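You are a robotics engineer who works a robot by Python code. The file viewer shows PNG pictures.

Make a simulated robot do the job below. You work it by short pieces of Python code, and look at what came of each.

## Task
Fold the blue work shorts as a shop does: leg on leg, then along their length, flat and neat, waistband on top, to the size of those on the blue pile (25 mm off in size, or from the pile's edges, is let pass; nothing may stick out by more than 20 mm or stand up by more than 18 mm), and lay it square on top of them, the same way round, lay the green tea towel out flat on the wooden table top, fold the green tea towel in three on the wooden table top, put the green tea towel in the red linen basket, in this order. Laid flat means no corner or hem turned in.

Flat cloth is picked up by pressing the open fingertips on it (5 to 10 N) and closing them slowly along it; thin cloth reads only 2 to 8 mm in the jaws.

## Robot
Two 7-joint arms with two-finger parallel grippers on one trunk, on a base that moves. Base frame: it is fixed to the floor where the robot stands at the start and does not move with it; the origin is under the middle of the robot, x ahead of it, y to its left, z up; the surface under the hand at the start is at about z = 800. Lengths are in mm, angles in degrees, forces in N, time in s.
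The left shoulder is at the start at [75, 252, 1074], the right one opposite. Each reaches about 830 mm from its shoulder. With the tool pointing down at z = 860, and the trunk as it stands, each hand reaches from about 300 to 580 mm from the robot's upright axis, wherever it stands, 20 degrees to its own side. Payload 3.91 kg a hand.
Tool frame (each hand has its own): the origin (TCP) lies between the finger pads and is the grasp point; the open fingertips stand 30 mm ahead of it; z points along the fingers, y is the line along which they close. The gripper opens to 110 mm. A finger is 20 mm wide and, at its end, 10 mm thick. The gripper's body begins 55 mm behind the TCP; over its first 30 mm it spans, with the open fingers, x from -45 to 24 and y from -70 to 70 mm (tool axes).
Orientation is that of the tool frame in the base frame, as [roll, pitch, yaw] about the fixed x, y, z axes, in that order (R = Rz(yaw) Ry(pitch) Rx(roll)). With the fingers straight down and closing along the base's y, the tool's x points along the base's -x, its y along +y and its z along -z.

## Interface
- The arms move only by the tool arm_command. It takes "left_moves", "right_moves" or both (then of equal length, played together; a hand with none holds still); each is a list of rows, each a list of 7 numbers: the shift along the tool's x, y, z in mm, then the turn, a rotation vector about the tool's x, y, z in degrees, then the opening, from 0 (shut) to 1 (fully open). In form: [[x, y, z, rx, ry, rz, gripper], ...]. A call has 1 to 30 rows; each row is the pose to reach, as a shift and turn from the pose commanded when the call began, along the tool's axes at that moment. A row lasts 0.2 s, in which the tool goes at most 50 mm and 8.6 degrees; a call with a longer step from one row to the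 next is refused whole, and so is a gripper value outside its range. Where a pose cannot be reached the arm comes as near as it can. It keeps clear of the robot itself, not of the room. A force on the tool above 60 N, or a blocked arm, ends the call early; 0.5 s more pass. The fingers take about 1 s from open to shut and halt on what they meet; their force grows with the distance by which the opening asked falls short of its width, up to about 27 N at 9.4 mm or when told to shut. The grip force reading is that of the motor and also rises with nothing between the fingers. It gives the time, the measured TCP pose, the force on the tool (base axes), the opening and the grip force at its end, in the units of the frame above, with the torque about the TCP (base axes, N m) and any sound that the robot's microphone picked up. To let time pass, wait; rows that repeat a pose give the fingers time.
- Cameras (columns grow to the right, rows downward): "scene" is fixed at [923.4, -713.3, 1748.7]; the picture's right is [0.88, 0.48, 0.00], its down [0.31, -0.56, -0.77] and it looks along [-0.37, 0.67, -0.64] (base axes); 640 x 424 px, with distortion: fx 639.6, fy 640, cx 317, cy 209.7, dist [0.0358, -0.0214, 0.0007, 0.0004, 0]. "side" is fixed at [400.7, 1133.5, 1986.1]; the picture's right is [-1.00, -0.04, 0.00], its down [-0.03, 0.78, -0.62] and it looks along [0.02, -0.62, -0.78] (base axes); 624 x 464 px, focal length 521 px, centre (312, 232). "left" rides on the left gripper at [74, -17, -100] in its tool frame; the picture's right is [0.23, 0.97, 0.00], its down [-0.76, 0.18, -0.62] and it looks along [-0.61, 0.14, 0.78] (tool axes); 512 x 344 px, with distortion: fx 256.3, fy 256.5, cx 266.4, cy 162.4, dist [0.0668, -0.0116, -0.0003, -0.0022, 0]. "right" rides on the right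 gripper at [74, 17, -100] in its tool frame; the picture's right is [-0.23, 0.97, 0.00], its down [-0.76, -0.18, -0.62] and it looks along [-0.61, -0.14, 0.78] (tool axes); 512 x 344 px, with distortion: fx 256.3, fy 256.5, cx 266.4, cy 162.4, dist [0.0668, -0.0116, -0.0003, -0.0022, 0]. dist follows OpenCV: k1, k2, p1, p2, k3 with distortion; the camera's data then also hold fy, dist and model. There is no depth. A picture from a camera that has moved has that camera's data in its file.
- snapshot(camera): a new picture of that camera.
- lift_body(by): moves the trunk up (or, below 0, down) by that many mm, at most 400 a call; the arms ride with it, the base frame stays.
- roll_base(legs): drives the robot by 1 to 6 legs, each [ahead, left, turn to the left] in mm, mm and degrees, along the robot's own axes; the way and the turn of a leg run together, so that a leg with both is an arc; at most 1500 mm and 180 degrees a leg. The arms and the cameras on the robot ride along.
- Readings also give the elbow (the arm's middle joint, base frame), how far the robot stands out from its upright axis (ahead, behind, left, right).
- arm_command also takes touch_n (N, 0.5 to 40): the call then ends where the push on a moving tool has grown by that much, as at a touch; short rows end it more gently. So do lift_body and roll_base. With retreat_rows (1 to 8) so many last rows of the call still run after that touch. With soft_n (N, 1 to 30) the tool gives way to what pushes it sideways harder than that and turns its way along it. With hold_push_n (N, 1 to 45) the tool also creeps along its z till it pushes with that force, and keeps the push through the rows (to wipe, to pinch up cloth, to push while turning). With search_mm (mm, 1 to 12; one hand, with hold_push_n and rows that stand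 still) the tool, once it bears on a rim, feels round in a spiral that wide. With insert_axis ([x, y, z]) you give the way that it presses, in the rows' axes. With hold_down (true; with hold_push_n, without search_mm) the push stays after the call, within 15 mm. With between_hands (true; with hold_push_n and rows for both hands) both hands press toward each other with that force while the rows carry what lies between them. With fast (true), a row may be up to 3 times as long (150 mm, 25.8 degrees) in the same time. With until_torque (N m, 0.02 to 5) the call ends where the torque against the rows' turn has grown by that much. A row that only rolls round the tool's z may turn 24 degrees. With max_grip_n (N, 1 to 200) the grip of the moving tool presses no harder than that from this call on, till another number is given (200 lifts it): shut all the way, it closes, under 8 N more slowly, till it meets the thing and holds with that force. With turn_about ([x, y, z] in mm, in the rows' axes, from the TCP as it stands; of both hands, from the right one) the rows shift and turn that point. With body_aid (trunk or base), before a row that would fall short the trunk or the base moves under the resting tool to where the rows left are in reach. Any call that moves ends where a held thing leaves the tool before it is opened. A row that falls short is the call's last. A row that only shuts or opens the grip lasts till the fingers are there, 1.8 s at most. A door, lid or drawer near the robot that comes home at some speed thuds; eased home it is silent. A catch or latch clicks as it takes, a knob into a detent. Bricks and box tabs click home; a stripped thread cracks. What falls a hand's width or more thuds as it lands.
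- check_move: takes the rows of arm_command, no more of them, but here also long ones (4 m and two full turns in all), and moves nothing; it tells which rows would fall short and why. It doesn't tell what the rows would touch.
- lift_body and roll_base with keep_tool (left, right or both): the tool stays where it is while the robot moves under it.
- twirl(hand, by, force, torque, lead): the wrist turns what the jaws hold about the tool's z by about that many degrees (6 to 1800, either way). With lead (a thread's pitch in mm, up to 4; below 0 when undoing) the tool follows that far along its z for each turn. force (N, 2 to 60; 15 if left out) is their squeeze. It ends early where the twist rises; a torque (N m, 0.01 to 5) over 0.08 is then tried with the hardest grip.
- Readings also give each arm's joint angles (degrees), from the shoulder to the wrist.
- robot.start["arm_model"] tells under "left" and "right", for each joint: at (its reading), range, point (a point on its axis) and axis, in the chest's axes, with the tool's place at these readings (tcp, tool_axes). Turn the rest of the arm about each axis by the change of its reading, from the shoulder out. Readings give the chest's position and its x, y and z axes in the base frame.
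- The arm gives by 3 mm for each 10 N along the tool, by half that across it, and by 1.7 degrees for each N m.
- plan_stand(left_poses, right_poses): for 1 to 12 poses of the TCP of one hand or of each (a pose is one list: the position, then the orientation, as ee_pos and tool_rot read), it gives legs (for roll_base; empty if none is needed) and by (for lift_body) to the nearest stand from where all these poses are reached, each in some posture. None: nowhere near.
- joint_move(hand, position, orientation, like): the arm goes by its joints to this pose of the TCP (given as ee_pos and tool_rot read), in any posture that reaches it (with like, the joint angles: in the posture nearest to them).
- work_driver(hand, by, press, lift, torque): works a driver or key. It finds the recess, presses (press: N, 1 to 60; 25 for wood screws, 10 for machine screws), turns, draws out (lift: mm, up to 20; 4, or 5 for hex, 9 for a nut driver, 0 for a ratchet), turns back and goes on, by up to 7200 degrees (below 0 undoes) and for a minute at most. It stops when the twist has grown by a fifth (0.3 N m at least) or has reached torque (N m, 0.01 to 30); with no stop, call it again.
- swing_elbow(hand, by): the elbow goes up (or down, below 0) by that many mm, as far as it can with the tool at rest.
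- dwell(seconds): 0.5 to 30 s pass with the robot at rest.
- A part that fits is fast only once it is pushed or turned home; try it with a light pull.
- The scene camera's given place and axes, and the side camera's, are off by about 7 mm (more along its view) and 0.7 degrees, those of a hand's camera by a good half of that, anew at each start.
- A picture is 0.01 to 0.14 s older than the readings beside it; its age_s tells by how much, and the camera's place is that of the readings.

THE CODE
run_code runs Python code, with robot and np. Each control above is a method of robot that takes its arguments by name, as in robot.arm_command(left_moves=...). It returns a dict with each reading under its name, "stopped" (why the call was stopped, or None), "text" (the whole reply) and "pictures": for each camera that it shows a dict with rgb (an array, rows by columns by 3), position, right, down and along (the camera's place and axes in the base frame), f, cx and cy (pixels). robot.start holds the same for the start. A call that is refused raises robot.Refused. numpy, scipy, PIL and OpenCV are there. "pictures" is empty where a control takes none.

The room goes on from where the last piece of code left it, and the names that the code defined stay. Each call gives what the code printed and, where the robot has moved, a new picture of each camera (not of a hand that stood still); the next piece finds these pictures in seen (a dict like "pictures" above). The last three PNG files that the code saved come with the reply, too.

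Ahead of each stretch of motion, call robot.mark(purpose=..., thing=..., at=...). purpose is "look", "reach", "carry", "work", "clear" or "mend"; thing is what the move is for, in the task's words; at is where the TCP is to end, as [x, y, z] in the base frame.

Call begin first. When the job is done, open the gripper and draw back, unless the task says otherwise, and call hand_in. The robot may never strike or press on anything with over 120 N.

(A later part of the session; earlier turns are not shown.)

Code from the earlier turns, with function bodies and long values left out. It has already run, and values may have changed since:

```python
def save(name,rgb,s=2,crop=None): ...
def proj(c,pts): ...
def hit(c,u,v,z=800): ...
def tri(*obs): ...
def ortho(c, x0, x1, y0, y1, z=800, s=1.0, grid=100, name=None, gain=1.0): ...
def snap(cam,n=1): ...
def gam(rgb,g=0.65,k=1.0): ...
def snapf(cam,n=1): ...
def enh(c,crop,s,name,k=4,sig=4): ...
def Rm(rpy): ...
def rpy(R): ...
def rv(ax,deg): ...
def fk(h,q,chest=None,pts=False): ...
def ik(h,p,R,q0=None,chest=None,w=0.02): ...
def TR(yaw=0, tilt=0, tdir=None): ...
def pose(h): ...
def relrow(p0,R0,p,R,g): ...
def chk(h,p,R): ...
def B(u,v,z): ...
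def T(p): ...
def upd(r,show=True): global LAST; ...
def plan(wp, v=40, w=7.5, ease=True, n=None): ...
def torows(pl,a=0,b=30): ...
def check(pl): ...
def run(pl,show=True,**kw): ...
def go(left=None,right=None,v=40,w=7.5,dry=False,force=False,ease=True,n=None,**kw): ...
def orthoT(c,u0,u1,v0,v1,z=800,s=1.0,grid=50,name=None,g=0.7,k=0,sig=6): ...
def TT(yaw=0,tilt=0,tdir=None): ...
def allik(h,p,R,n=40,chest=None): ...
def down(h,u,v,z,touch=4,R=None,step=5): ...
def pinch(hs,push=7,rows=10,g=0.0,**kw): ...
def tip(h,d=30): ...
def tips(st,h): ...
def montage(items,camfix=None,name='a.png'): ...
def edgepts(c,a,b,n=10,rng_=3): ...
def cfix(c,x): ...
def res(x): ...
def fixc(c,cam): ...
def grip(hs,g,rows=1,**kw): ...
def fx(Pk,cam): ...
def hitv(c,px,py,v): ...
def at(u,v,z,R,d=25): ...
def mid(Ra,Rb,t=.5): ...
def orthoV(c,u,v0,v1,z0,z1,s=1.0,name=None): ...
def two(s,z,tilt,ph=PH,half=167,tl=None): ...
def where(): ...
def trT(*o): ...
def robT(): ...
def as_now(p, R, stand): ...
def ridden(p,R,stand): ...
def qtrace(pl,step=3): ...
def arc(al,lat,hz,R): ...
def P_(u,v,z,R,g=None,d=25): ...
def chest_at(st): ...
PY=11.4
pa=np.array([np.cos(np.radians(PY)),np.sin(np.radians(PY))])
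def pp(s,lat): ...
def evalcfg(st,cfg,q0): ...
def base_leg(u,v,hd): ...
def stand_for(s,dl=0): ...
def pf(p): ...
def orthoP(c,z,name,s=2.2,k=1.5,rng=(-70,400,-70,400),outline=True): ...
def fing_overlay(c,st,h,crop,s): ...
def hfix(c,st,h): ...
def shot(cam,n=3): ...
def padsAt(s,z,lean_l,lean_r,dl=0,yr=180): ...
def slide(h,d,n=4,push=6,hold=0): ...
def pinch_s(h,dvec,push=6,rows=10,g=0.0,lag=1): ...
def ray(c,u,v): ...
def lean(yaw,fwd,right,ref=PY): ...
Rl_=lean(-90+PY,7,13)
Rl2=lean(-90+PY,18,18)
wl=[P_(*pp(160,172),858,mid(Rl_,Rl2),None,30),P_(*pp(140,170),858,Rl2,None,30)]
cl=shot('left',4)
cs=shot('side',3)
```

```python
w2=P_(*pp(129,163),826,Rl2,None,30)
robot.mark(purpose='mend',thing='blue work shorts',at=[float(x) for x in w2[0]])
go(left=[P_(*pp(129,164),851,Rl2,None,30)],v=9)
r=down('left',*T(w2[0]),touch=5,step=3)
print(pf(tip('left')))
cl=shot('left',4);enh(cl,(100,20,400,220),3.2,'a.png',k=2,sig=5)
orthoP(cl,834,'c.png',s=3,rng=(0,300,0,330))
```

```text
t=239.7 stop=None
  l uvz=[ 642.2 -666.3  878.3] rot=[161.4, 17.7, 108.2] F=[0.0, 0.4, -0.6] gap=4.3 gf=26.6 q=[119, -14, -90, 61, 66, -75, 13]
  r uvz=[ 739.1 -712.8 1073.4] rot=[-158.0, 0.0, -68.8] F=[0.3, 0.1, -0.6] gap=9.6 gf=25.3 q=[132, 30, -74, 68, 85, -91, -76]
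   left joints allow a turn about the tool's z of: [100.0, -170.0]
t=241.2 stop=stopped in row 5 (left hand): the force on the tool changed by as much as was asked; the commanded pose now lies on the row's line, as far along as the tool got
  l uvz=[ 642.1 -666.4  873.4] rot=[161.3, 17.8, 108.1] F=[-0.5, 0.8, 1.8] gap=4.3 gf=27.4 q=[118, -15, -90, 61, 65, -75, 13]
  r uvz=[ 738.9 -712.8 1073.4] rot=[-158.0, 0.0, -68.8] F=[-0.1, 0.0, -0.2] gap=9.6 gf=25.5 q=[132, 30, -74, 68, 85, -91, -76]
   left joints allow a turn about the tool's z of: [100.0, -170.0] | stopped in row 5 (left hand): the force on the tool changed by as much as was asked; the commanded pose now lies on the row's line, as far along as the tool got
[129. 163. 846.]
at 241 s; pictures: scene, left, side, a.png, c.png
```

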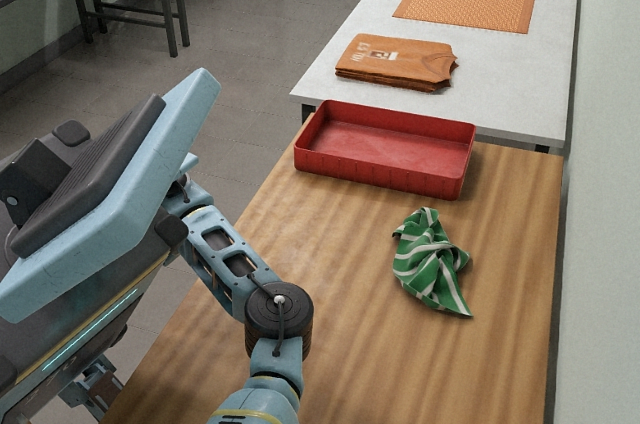

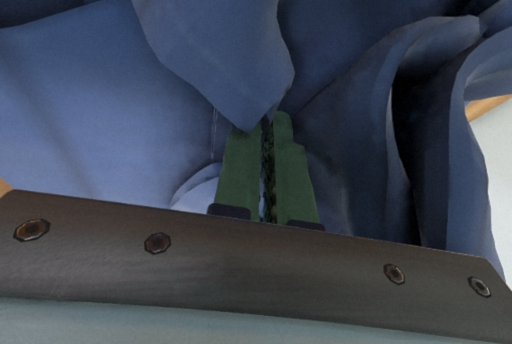

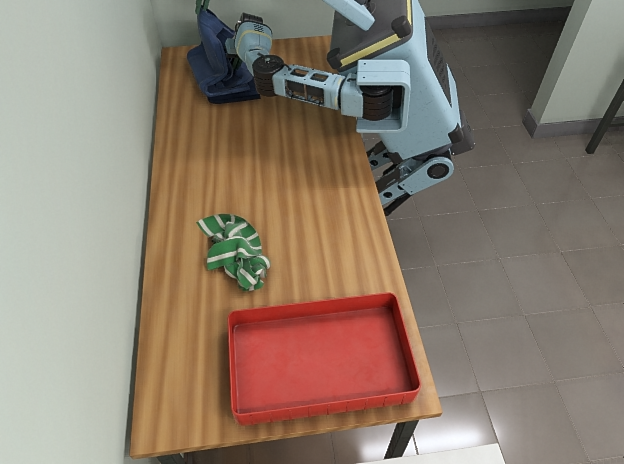

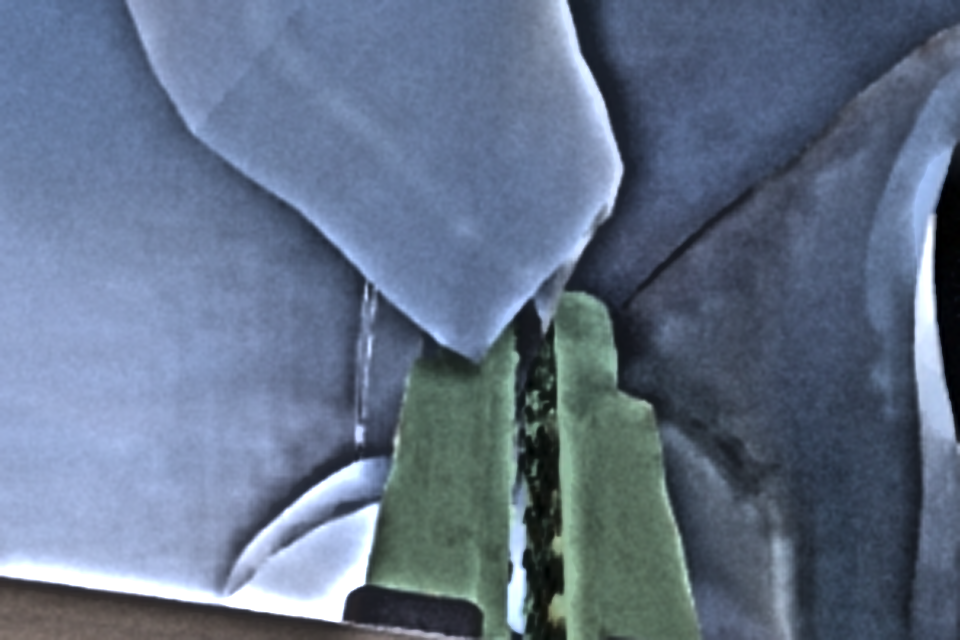

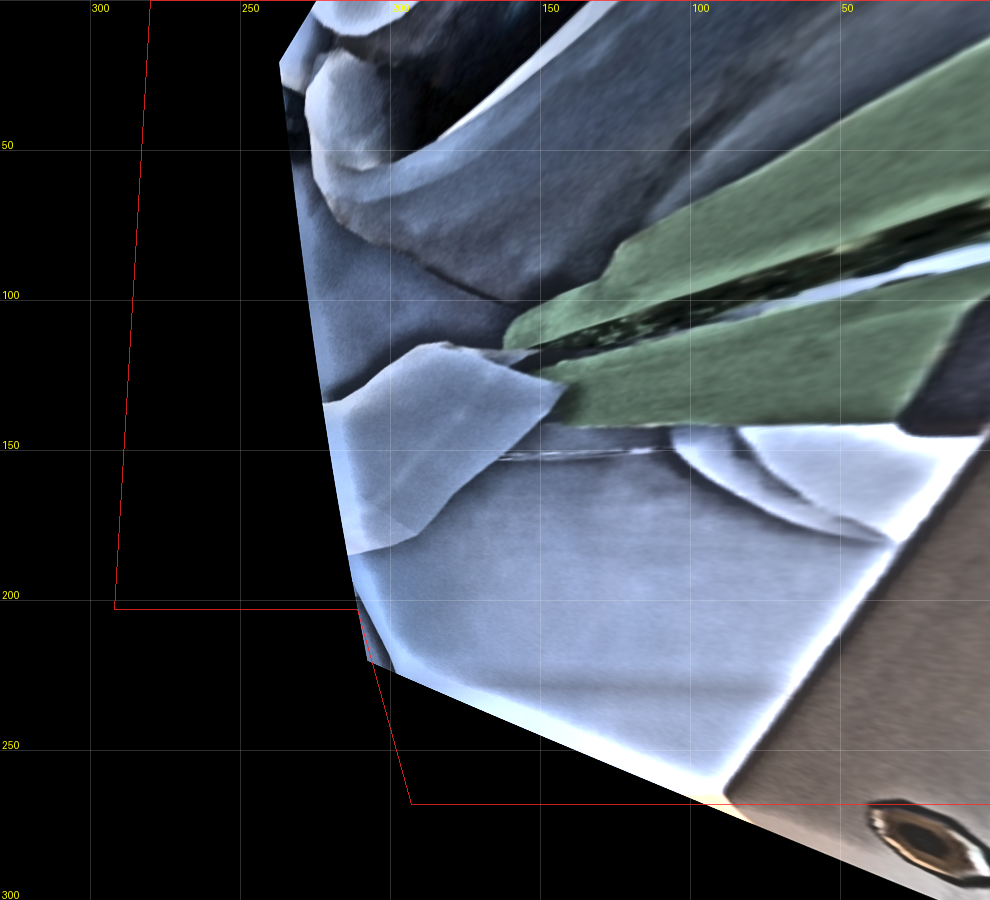

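```python
Rl3=lean(-90+PY,29,17)
wl=[P_(*pp(140,164),854,mid(Rl2,Rl3,.4),None,30),P_(*pp(170,166),849,Rl3,None,30)]
wl2=[P_(*pp(160,165),846.5,Rl3,None,30),P_(*pp(129,163),846.5,Rl3,None,30)]
print(check(plan({'left':wl+wl2+[P_(*pp(129,163),836,Rl3,None,30),P_(*pp(170,163),836,Rl3,None,30),P_(*pp(195,165),846,Rl3,None,30)]},v=15)))
robot.mark(purpose='mend',thing='blue work shorts',at=[float(x) for x in wl2[-1][0]])
go(left=wl+wl2,v=10,w=3)
print(pf(tip('left')))
r=down('left',*T(P_(*pp(129,163),828,Rl3,None,30)[0]),touch=5,step=2.5)
print(pf(tip('left')))
cl=shot('left',4);enh(cl,(100,20,400,220),3.2,'a.png',k=2,sig=5)
orthoP(cl,834,'c.png',s=3,rng=(0,300,0,330))
```

```text
left hand would fall short: row 4, 5, 6, 9, 10, 11, 12, 13 (row 4: the arm would meet the robot's body; short by 15.0 mm and 3.0 degrees; no clear posture reaches the last pose from here; it does with the base -71.0 mm ahead and -71.0 to the left; it does with the tool turned by [-5.0, -14.0, -2.0] degrees about the base axes; with body_aid the robot looks for a place from which the rows are in reach)
rows 11 CHECK: left hand would fall short: row 4, 5, 6, 7, 8, 9, 10, 11 (row 4: the arm would meet the robot's body; short by 9.0 mm and 1.0 degrees; another posture of the arm reaches the last pose; with body_aid the robot looks for a place from which the rows are in reach)
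Traceback (most recent call last):
  File "code92", line 6, in <module>
    go(left=wl+wl2,v=10,w=3)
    ~~^^^^^^^^^^^^^^^^^^^^^^
  File "code7", line 74, in go
    if not dry: raise RuntimeError('not run')
                ^^^^^^^^^^^^^^^^^^^^^^^^^^^^^
RuntimeError: not run
at 241 s; pictures: scene, side
```

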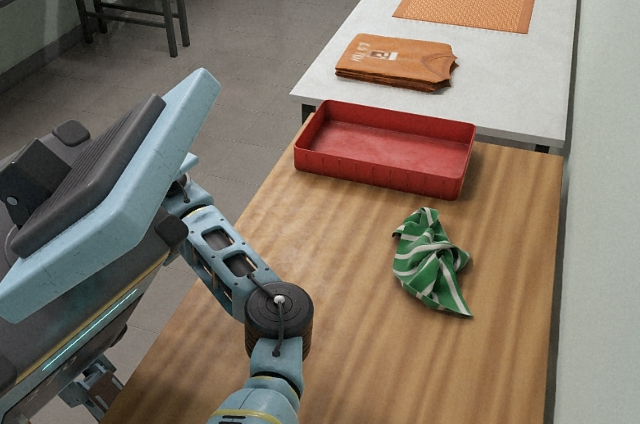

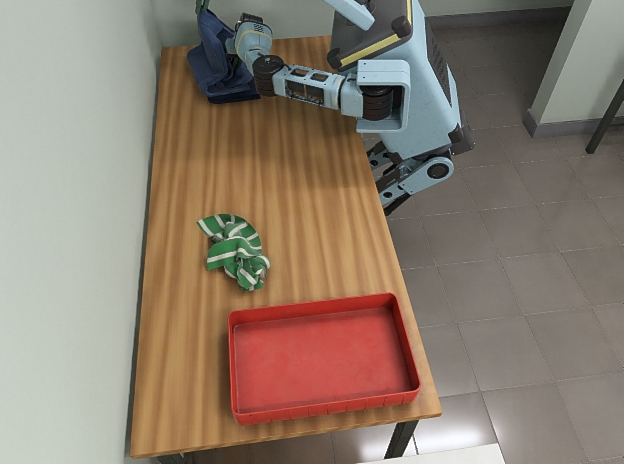

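```python
def seq(R_):
    a=[P_(*pp(140,164),854,mid(Rl2,R_,.5),None,30),P_(*pp(170,166),849,R_,None,30)]
    b=[P_(*pp(160,165),847,R_,None,30),P_(*pp(129,163),847,R_,None,30)]
    c=[P_(*pp(129,163),836,R_,None,30),P_(*pp(170,163),836,R_,None,30),P_(*pp(195,165),848,R_,None,30)]
    return a,b,c
for fw,rt in [(24,19),(26,21),(28,22),(28,24),(30,25)]:
    a,b,c=seq(lean(-90+PY,fw,rt))
    print(fw,rt,check(plan({'left':a+b+c},v=15))[:150])
```

```text
24 19 left hand would fall short: row 13 (row 13: the arm would meet the robot's body; short by 4.0 mm and 0.0 degrees; the last pose is in reach with the t
26 21 every row is in reach
28 22 every row is in reach
28 24 every row is in reach
30 25 every row is in reach
at 241 s; pictures: scene, side
```

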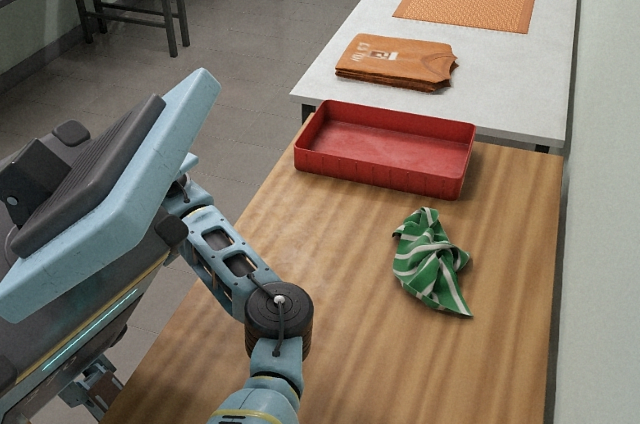

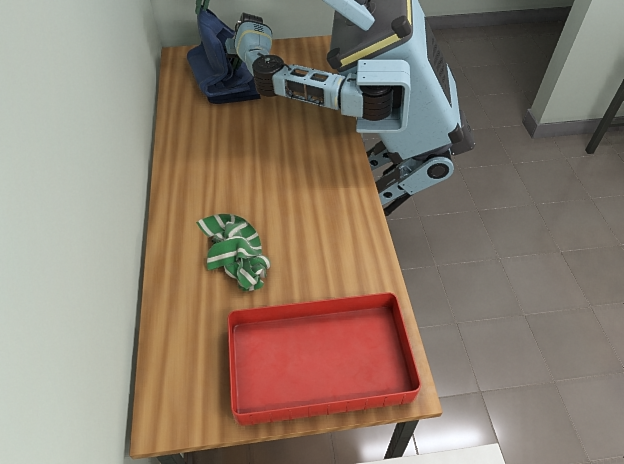

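```python
Rl3=lean(-90+PY,28,22)
a,b,c=seq(Rl3)
robot.mark(purpose='mend',thing='blue work shorts',at=[float(x) for x in b[-1][0]])
go(left=a+b,v=10,w=3)
print(pf(tip('left')))
r=down('left',*T(P_(*pp(129,163),828,Rl3,None,30)[0]),touch=5,step=2.5)
print(pf(tip('left')))
cl=shot('left',4);enh(cl,(100,20,400,220),3.2,'a.png',k=2,sig=5)
orthoP(cl,834,'c.png',s=3,rng=(0,300,0,330))
```

```text
t=243.9 stop=None
  l uvz=[ 637.3 -666.1  870.5] rot=[150.6, 21.3, 105.7] F=[-0.1, 0.4, -0.6] gap=4.3 gf=27.0 q=[119, -13, -96, 70, 55, -73, 25]
  r uvz=[ 739.  -712.9 1073.2] rot=[-158.0, 0.0, -68.8] F=[-0.4, 0.2, -0.7] gap=9.6 gf=25.4 q=[131, 30, -75, 68, 85, -91, -76]
   left joints allow a turn about the tool's z of: [60.0, -170.0]
[129. 163. 846.]
t=245.4 stop=stopped in row 4 (left hand): the force on the tool changed by as much as was asked; the commanded pose now lies on the row's line, as far along as the tool got
  l uvz=[ 636.8 -666.1  868.5] rot=[150.5, 21.3, 105.6] F=[0.0, 0.6, 1.2] gap=4.3 gf=26.7 q=[118, -14, -96, 70, 54, -73, 25]
  r uvz=[ 738.8 -712.8 1073.5] rot=[-158.0, 0.0, -68.8] F=[-0.4, -0.3, -0.3] gap=9.6 gf=24.9 q=[131, 30, -75, 68, 85, -91, -76]
   left joints allow a turn about the tool's z of: [60.0, -170.0] | stopped in row 4 (left hand): the force on the tool changed by as much as was asked; the commanded pose now lies on the row's line, as far along as the tool got
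[129. 163. 844.]
at 245 s; pictures: scene, left, side, a.png, c.png
```

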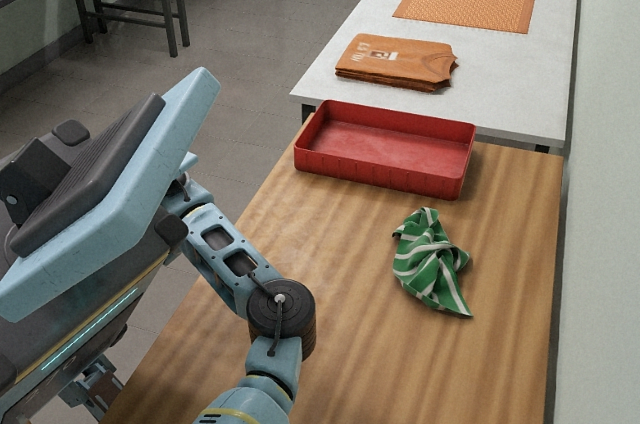

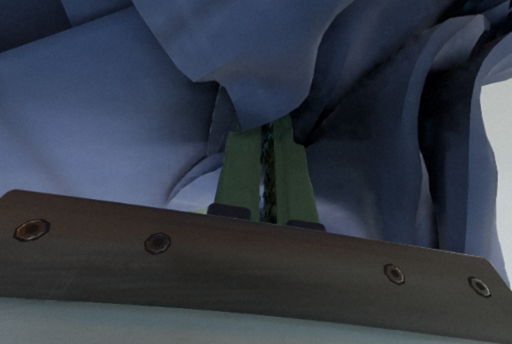

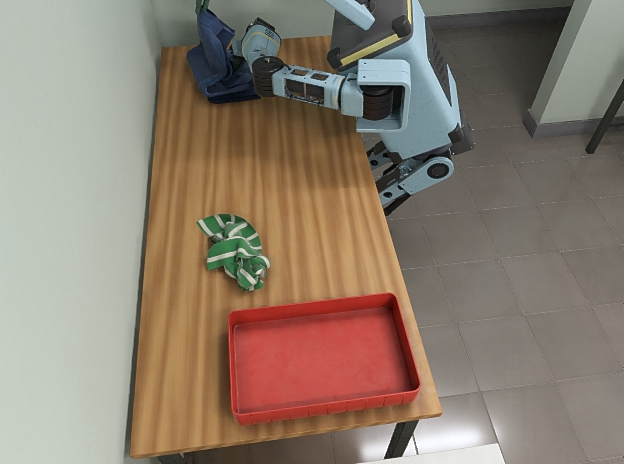

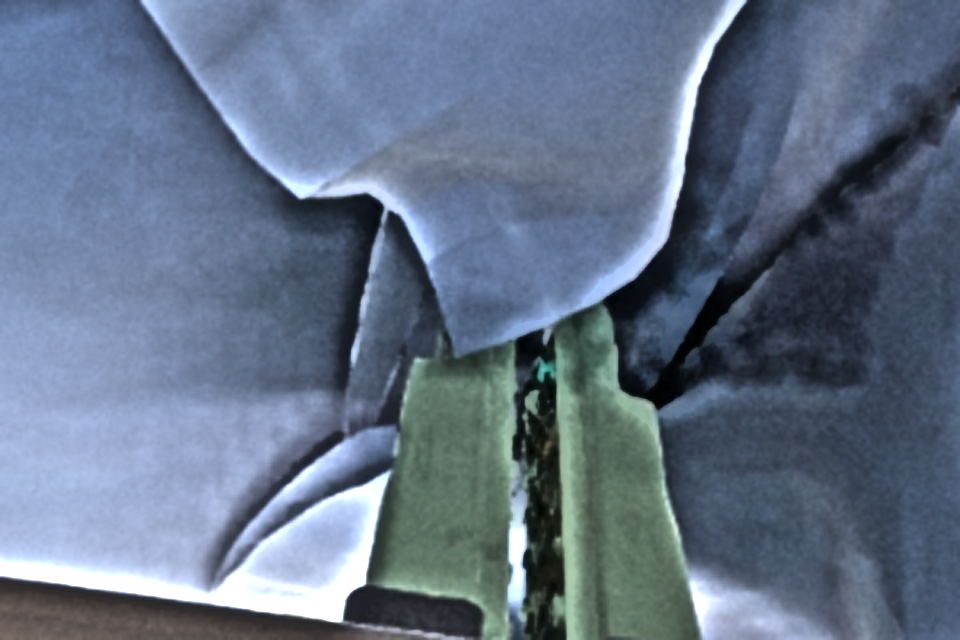

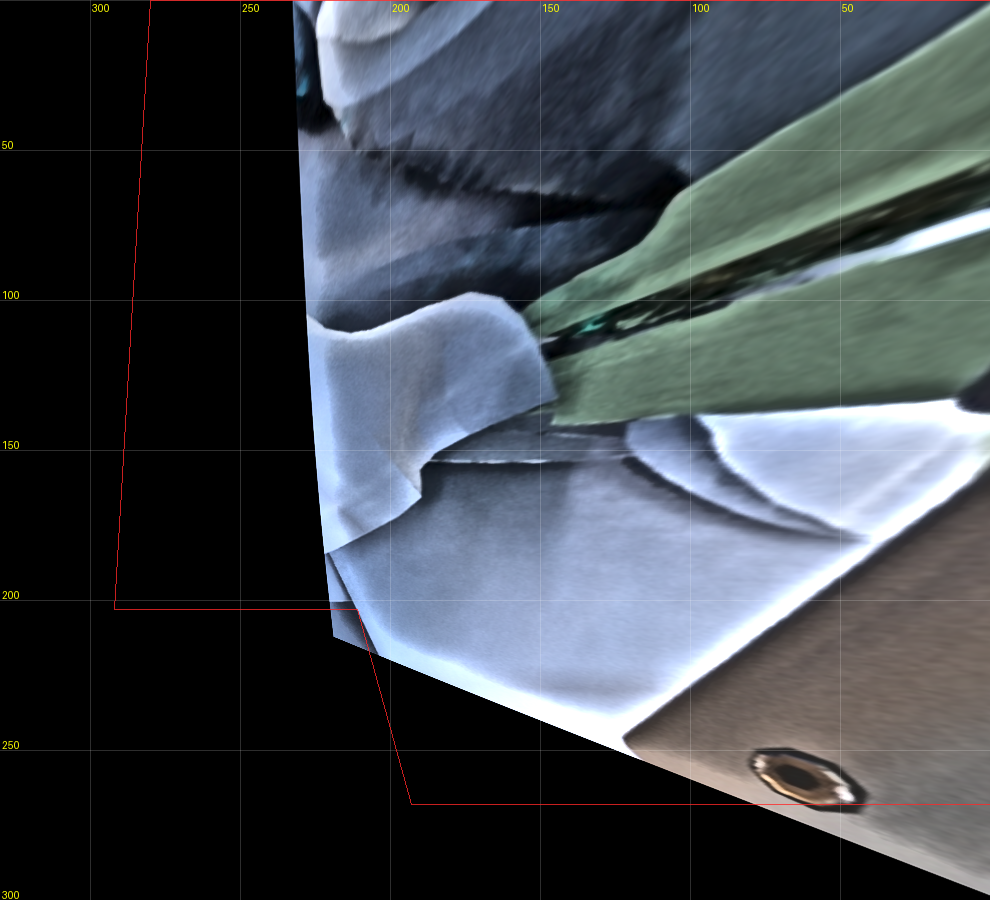

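```python
dv=B(*(-pa*40),0)
robot.mark(purpose='work',thing='blue work shorts',at=[float(x) for x in pose('left')[0]+dv])
r=slide('left',dv,n=9,push=6,hold=2)
print(pf(tip('left')))
cl=shot('left',4);enh(cl,(0,0,512,300),2.0,'a.png',k=2,sig=5)
cs=shot('side',3);enh(cs,(170,0,300,115),7,'b.png',k=2,sig=4)
orthoP(cl,834,'c.png',s=3,rng=(0,300,0,330))
```

```text
t=248.0 stop=None
  l uvz=[ 608.3 -675.2  866.1] rot=[149.2, 21.5, 105.4] F=[8.1, 4.2, 15.0] gap=4.3 gf=26.5 q=[118, -16, -96, 72, 52, -76, 29]
  r uvz=[ 738.6 -711.9 1073.5] rot=[-158.0, -0.1, -68.8] F=[-0.1, -0.3, -0.4] gap=9.6 gf=25.2 q=[131, 30, -75, 68, 85, -91, -76]
   left joints allow a turn about the tool's z of: [0.0, -150.0]
[159. 160. 842.]
at 248 s; pictures: scene, left, side, a.png, b.png, c.png
```

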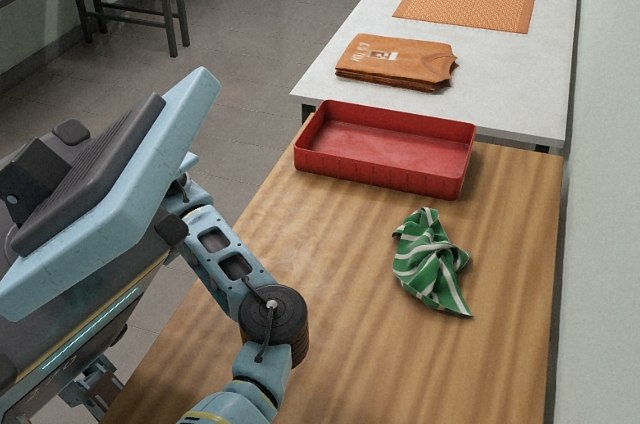

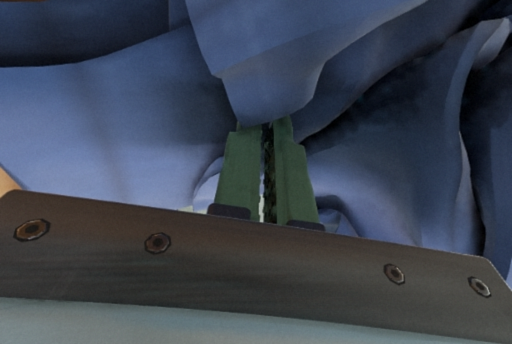

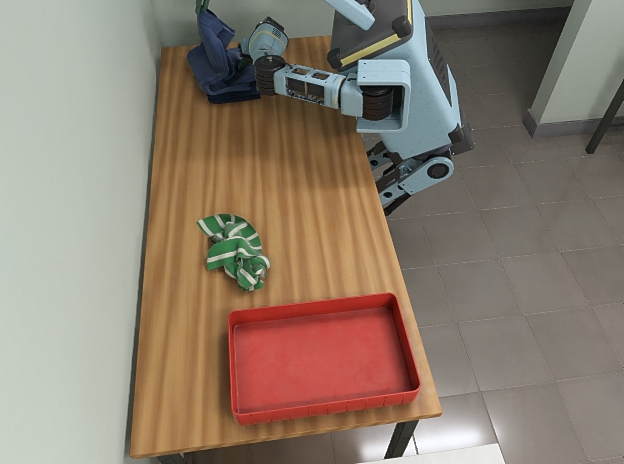

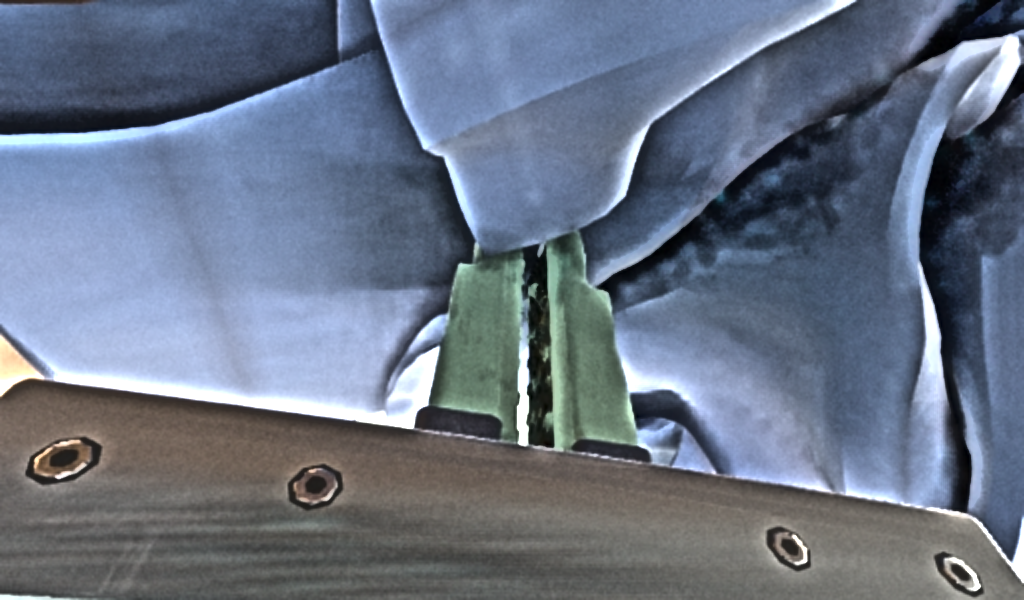

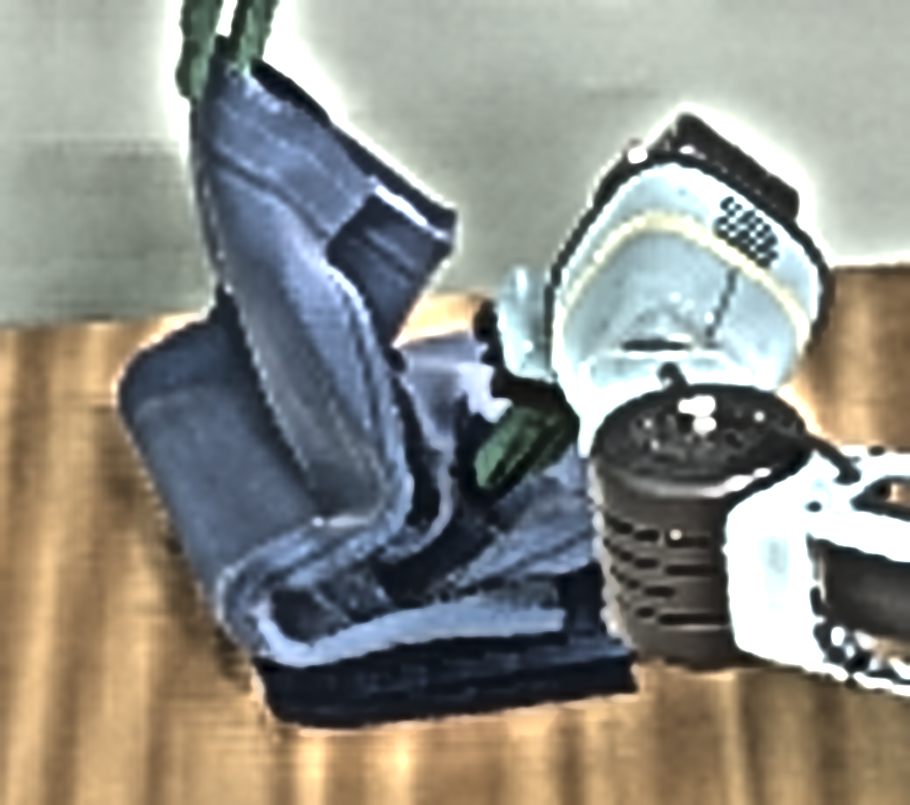

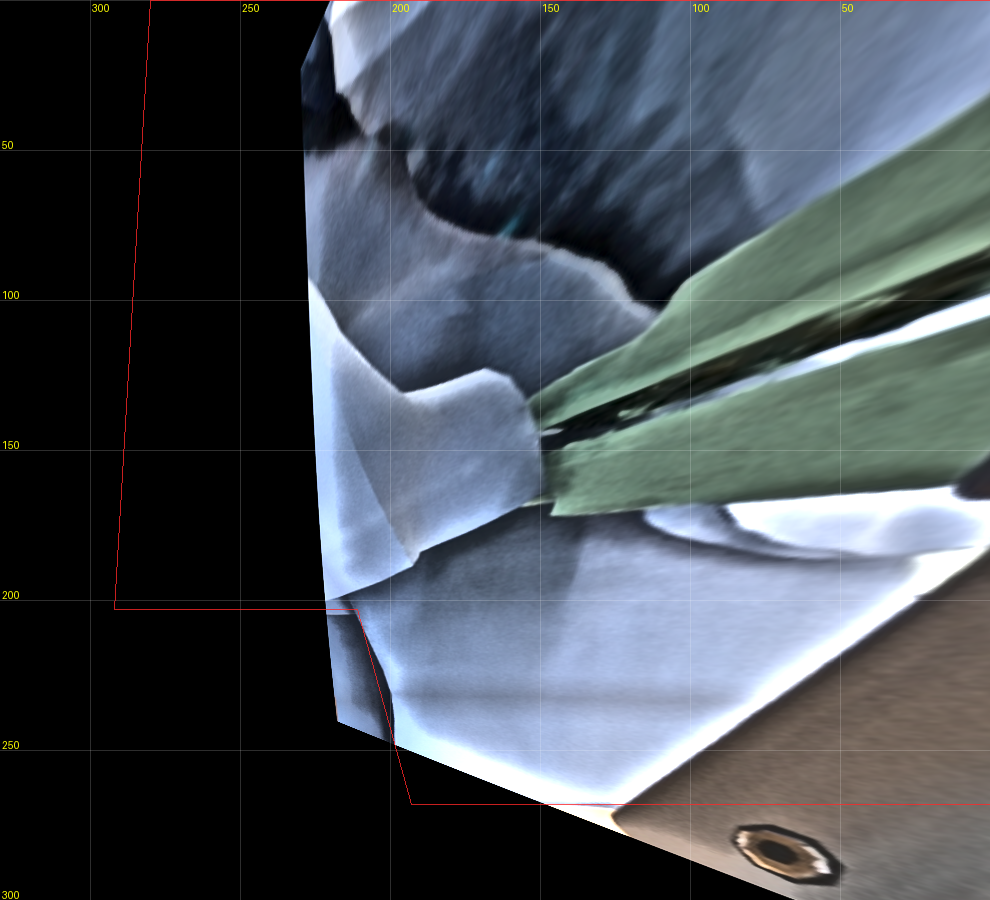

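```python
wl=[P_(*pp(159,161),852,Rl3,None,30),P_(*pp(152,163),866,Rl3,None,30)]
robot.mark(purpose='mend',thing='blue work shorts',at=[float(x) for x in wl[-1][0]])
go(left=wl,v=9)
print(pf(tip('left')))
cl=shot('left',4);enh(cl,(0,0,512,300),2.0,'a.png',k=2,sig=5)
cs=shot('side',3);enh(cs,(170,0,300,115),7,'b.png',k=2,sig=4)
orthoP(cl,834,'c.png',s=3,rng=(0,300,0,330))
```

```text
t=249.5 stop=None
  l uvz=[ 610.7 -672.4  882.3] rot=[152.1, 20.7, 105.6] F=[0.1, 0.2, -0.9] gap=4.3 gf=26.6 q=[119, -15, -94, 72, 55, -77, 26]
  r uvz=[ 739.  -712.8 1073.6] rot=[-158.0, 0.0, -68.8] F=[-0.3, -0.2, 0.0] gap=9.6 gf=25.0 q=[132, 30, -75, 68, 85, -91, -76]
   left joints allow a turn about the tool's z of: [30.0, -160.0]
[157. 162. 857.]
at 249 s; pictures: scene, left, side, a.png, b.png, c.png
```

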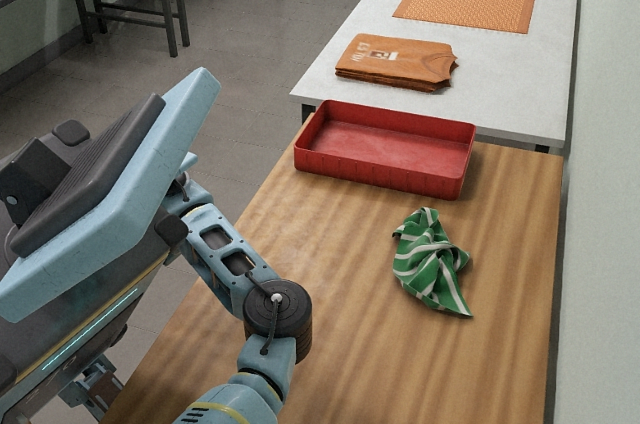

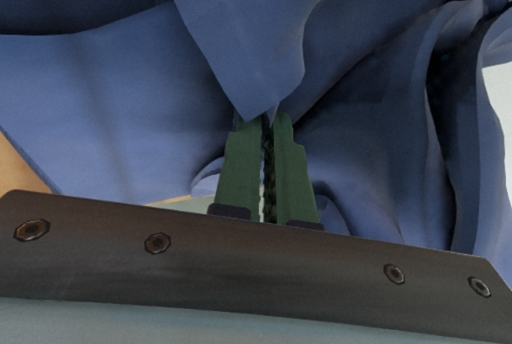

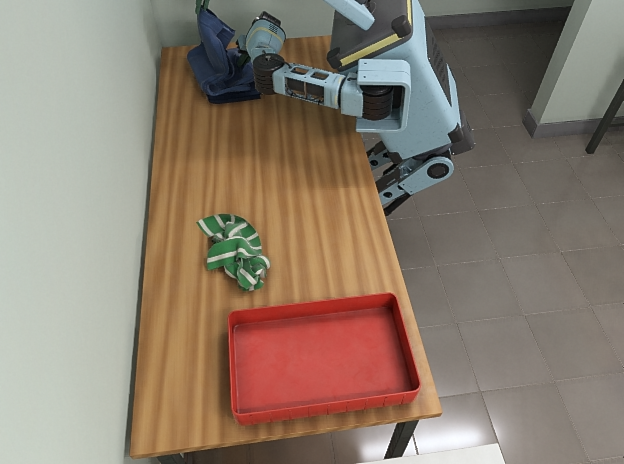

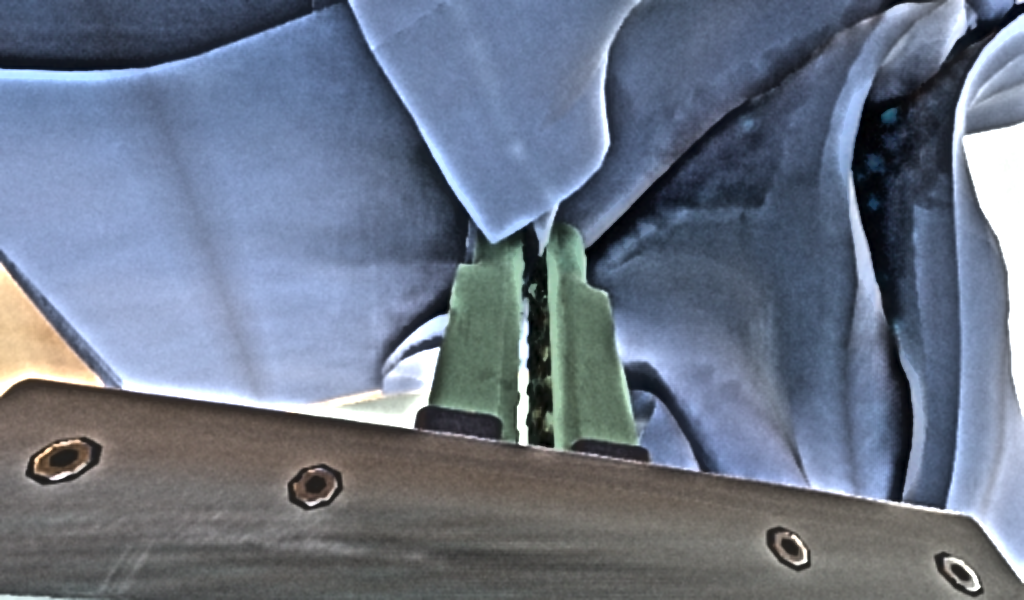

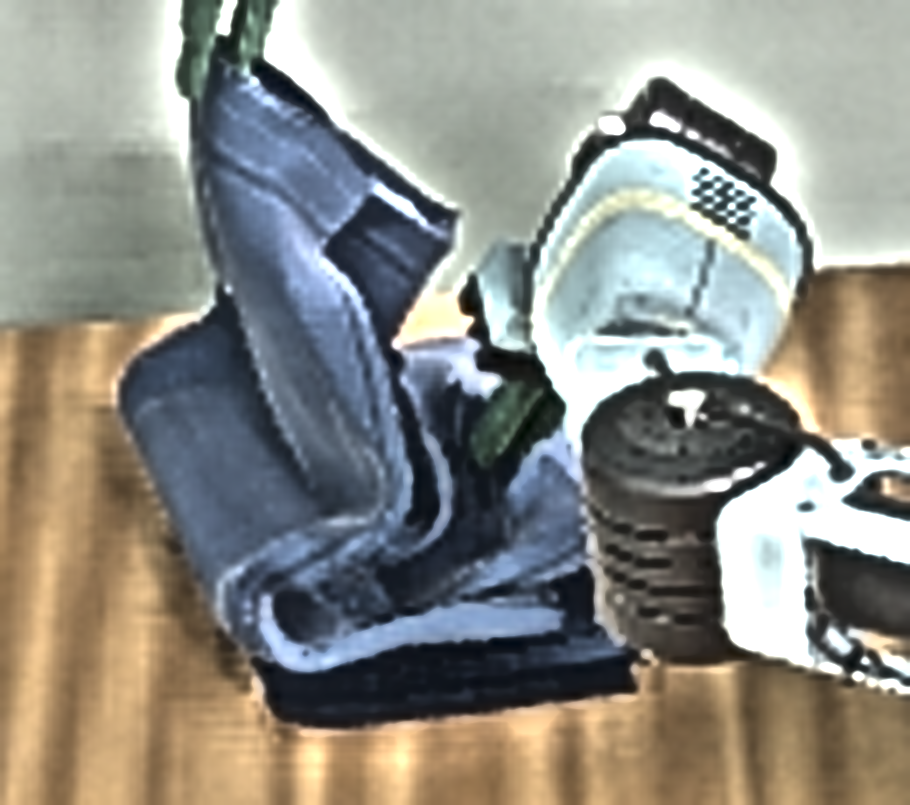

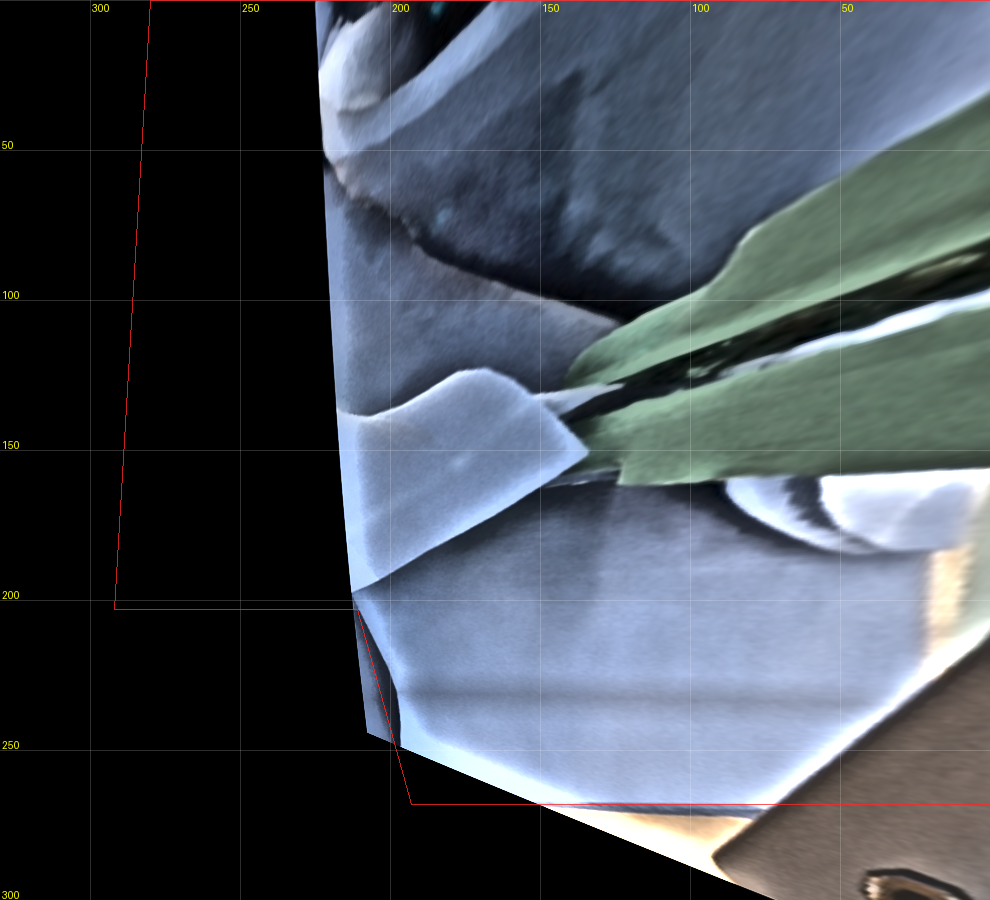

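```python
Rl4=lean(-90+PY,5,10)
pr,Rr0=pose('right')
R3=TT(90+PY,22,PY)
Lw=[P_(*pp(163,165),847,lean(-90+PY,18,18),0.0,30),P_(*pp(166,165),853,lean(-90+PY,14,16),0.4,30),P_(*pp(160,162),868,Rl4,0.72,30)]
Rw=[(pr,Rr0,None),P_(*pp(36,108),1050,R3,None,30),P_(*pp(5,108),1088,R3,None,30)]
pl=go(left=Lw,right=Rw,v=12,w=3.5,dry=True)
print(check(plan({'left':Lw+[P_(*pp(150,160),832,Rl4,0.72,30),P_(*pp(118,160),835,lean(-90+PY,17,10),0.1,30),P_(*pp(150,160),843,lean(-90+PY,17,10),0.1,30)],'right':Rw+[Rw[-1]]*3},v=15)))
qtrace(pl)
```

```text
rows 10 CHECK: left hand would fall short: row 6, 7, 8, 9, 10 (row 6: the arm would meet the robot's body; short by 6.0 mm and 3.0 degrees; no clear posture reaches the last pose from here; it does with the base 100.0 mm ahead and 0.0 to the left; it does with the tool turned by [-6.0, -14.0, 1.0] degrees about the base axes; with body_aid the robot looks for a place from which the rows are in reach)
left hand would fall short: row 4, 5, 6, 7, 8, 9, 10, 11, 12, 13, 14 (row 4: the arm would meet the robot's body; short by 8.0 mm and 4.0 degrees; no clear posture reaches the last pose from here; it does with the base 0.0 mm ahead and -100.0 to the left; it does with the tool turned by [-6.0, -14.0, -1.0] degrees about the base axes; with body_aid the robot looks for a place from which the rows are in reach)
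l 0 [119. -15. -93.  71.  56. -77.  25.] 0.0 0.0 elb [ 537. -315. 1057.]
l 3 [117. -15. -89.  65.  64. -78.  17.] 0.0 0.0 elb [ 534. -319. 1051.]
l 6 [118. -19. -84.  54.  73. -82.   7.] 0.0 0.0 elb [ 522. -337. 1059.]
l 9 [123. -20. -90.  49.  85. -80.   3.] 4.0 1.1 elb [ 519. -341. 1080.]
r 0 [131.  30. -75.  68.  85. -91. -76.] 0.0 0.0 elb [ 402. -829. 1134.]
r 3 [132.  30. -75.  68.  85. -91. -76.] 0.0 0.0 elb [ 403. -829. 1135.]
r 6 [134.  24. -75.  58.  85. -92. -80.] 0.0 0.0 elb [ 417. -802. 1150.]
r 9 [137.  19. -75.  48.  85. -93. -84.] 0.0 0.0 elb [ 428. -775. 1166.]
at 249 s; pictures: scene, side
```

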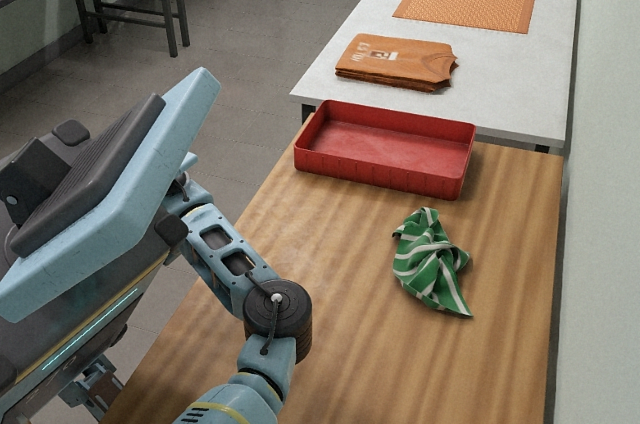

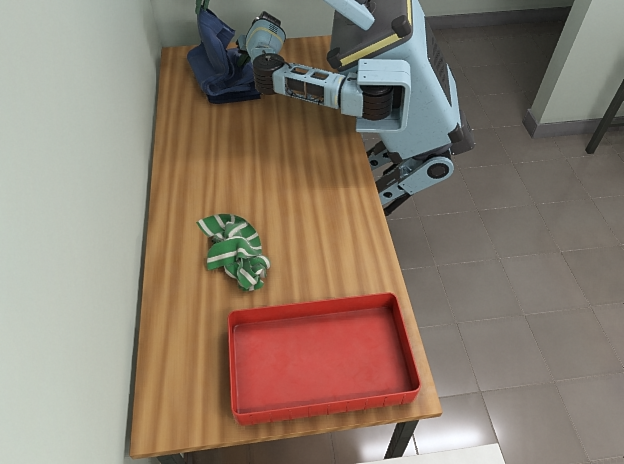

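```python
for lat,rt in [(170,13),(170,14),(165,15),(172,15),(180,12)]:
    Rl4=lean(-90+PY,5,rt)
    Lw=[P_(*pp(163,165),847,lean(-90+PY,18,20),0.0,30),P_(*pp(166,166),853,lean(-90+PY,14,18),0.4,30),P_(*pp(160,lat),864,Rl4,0.72,30)]
    print(lat,rt,check(plan({'left':Lw+[P_(*pp(150,lat),832,Rl4,0.72,30),P_(*pp(118,lat),835,lean(-90+PY,17,rt),0.1,30),P_(*pp(150,lat),843,lean(-90+PY,17,rt),0.1,30)],'right':Rw+[Rw[-1]]*3},v=15))[:140])
```

```text
170 13 left hand would fall short: row 6, 7, 8, 9, 10, 11, 12, 13 (row 6: the arm would meet the robot's body; short by 6.0 mm and 3.0 degrees; no 
170 14 every row is in reach
165 15 left hand would fall short: row 7, 12, 13 (row 7: the arm would meet the robot's body; short by 7.0 mm and 1.0 degrees; no clear posture rea
172 15 every row is in reach
180 12 every row is in reach
at 249 s; pictures: scene, side
```

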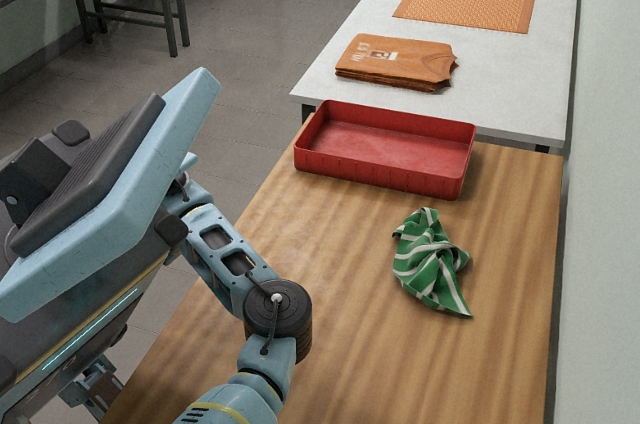

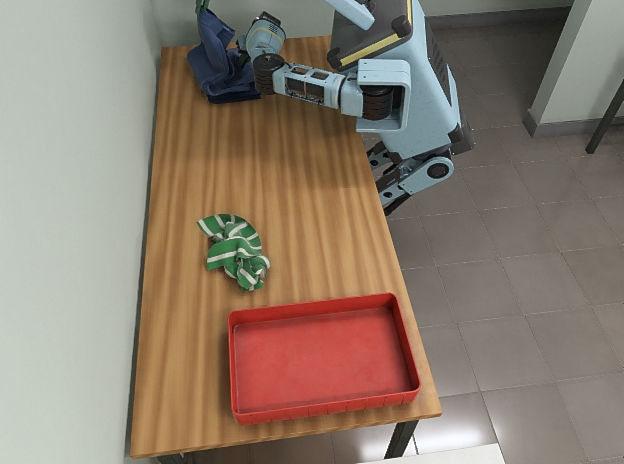

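```python
Rl4=lean(-90+PY,5,14)
Lw=[P_(*pp(163,165),847,lean(-90+PY,18,20),0.0,30),P_(*pp(166,168),853,lean(-90+PY,14,18),0.4,30),P_(*pp(160,174),866,Rl4,0.72,30)]
robot.mark(purpose='mend',thing='blue work shorts',at=[float(x) for x in Lw[-1][0]])
go(left=Lw,right=Rw,v=10,w=3)
print(pf(tip('left')),pf(tip('right')))
cl=shot('left',4);enh(cl,(0,0,512,300),2.0,'a.png',k=2,sig=5)
cs=shot('side',3);enh(cs,(170,0,300,115),7,'b.png',k=2,sig=4)
orthoP(cl,837,'c.png',s=3,rng=(0,300,0,330))
```

```text
t=252.2 stop=None
  l uvz=[ 615.8 -662.8  895.4] rot=[174.6, 13.8, 110.4] F=[0.0, -0.2, -0.7] gap=80.3 gf=0.1 q=[117, -16, -82, 57, 75, -82, 7]
  r uvz=[ 774.1 -705.6 1115.4] rot=[-157.9, 0.0, -68.8] F=[-0.2, 0.2, -1.1] gap=9.6 gf=24.5 q=[136, 19, -74, 48, 84, -93, -84]
   left joints allow a turn about the tool's z of: [180.0, -160.0] | right joints allow a turn about the tool's z of: [260.0, -80.0]
[160. 174. 866.] [   5.  108. 1088.]
at 253 s; pictures: scene, right, left, side, a.png, b.png, c.png
```

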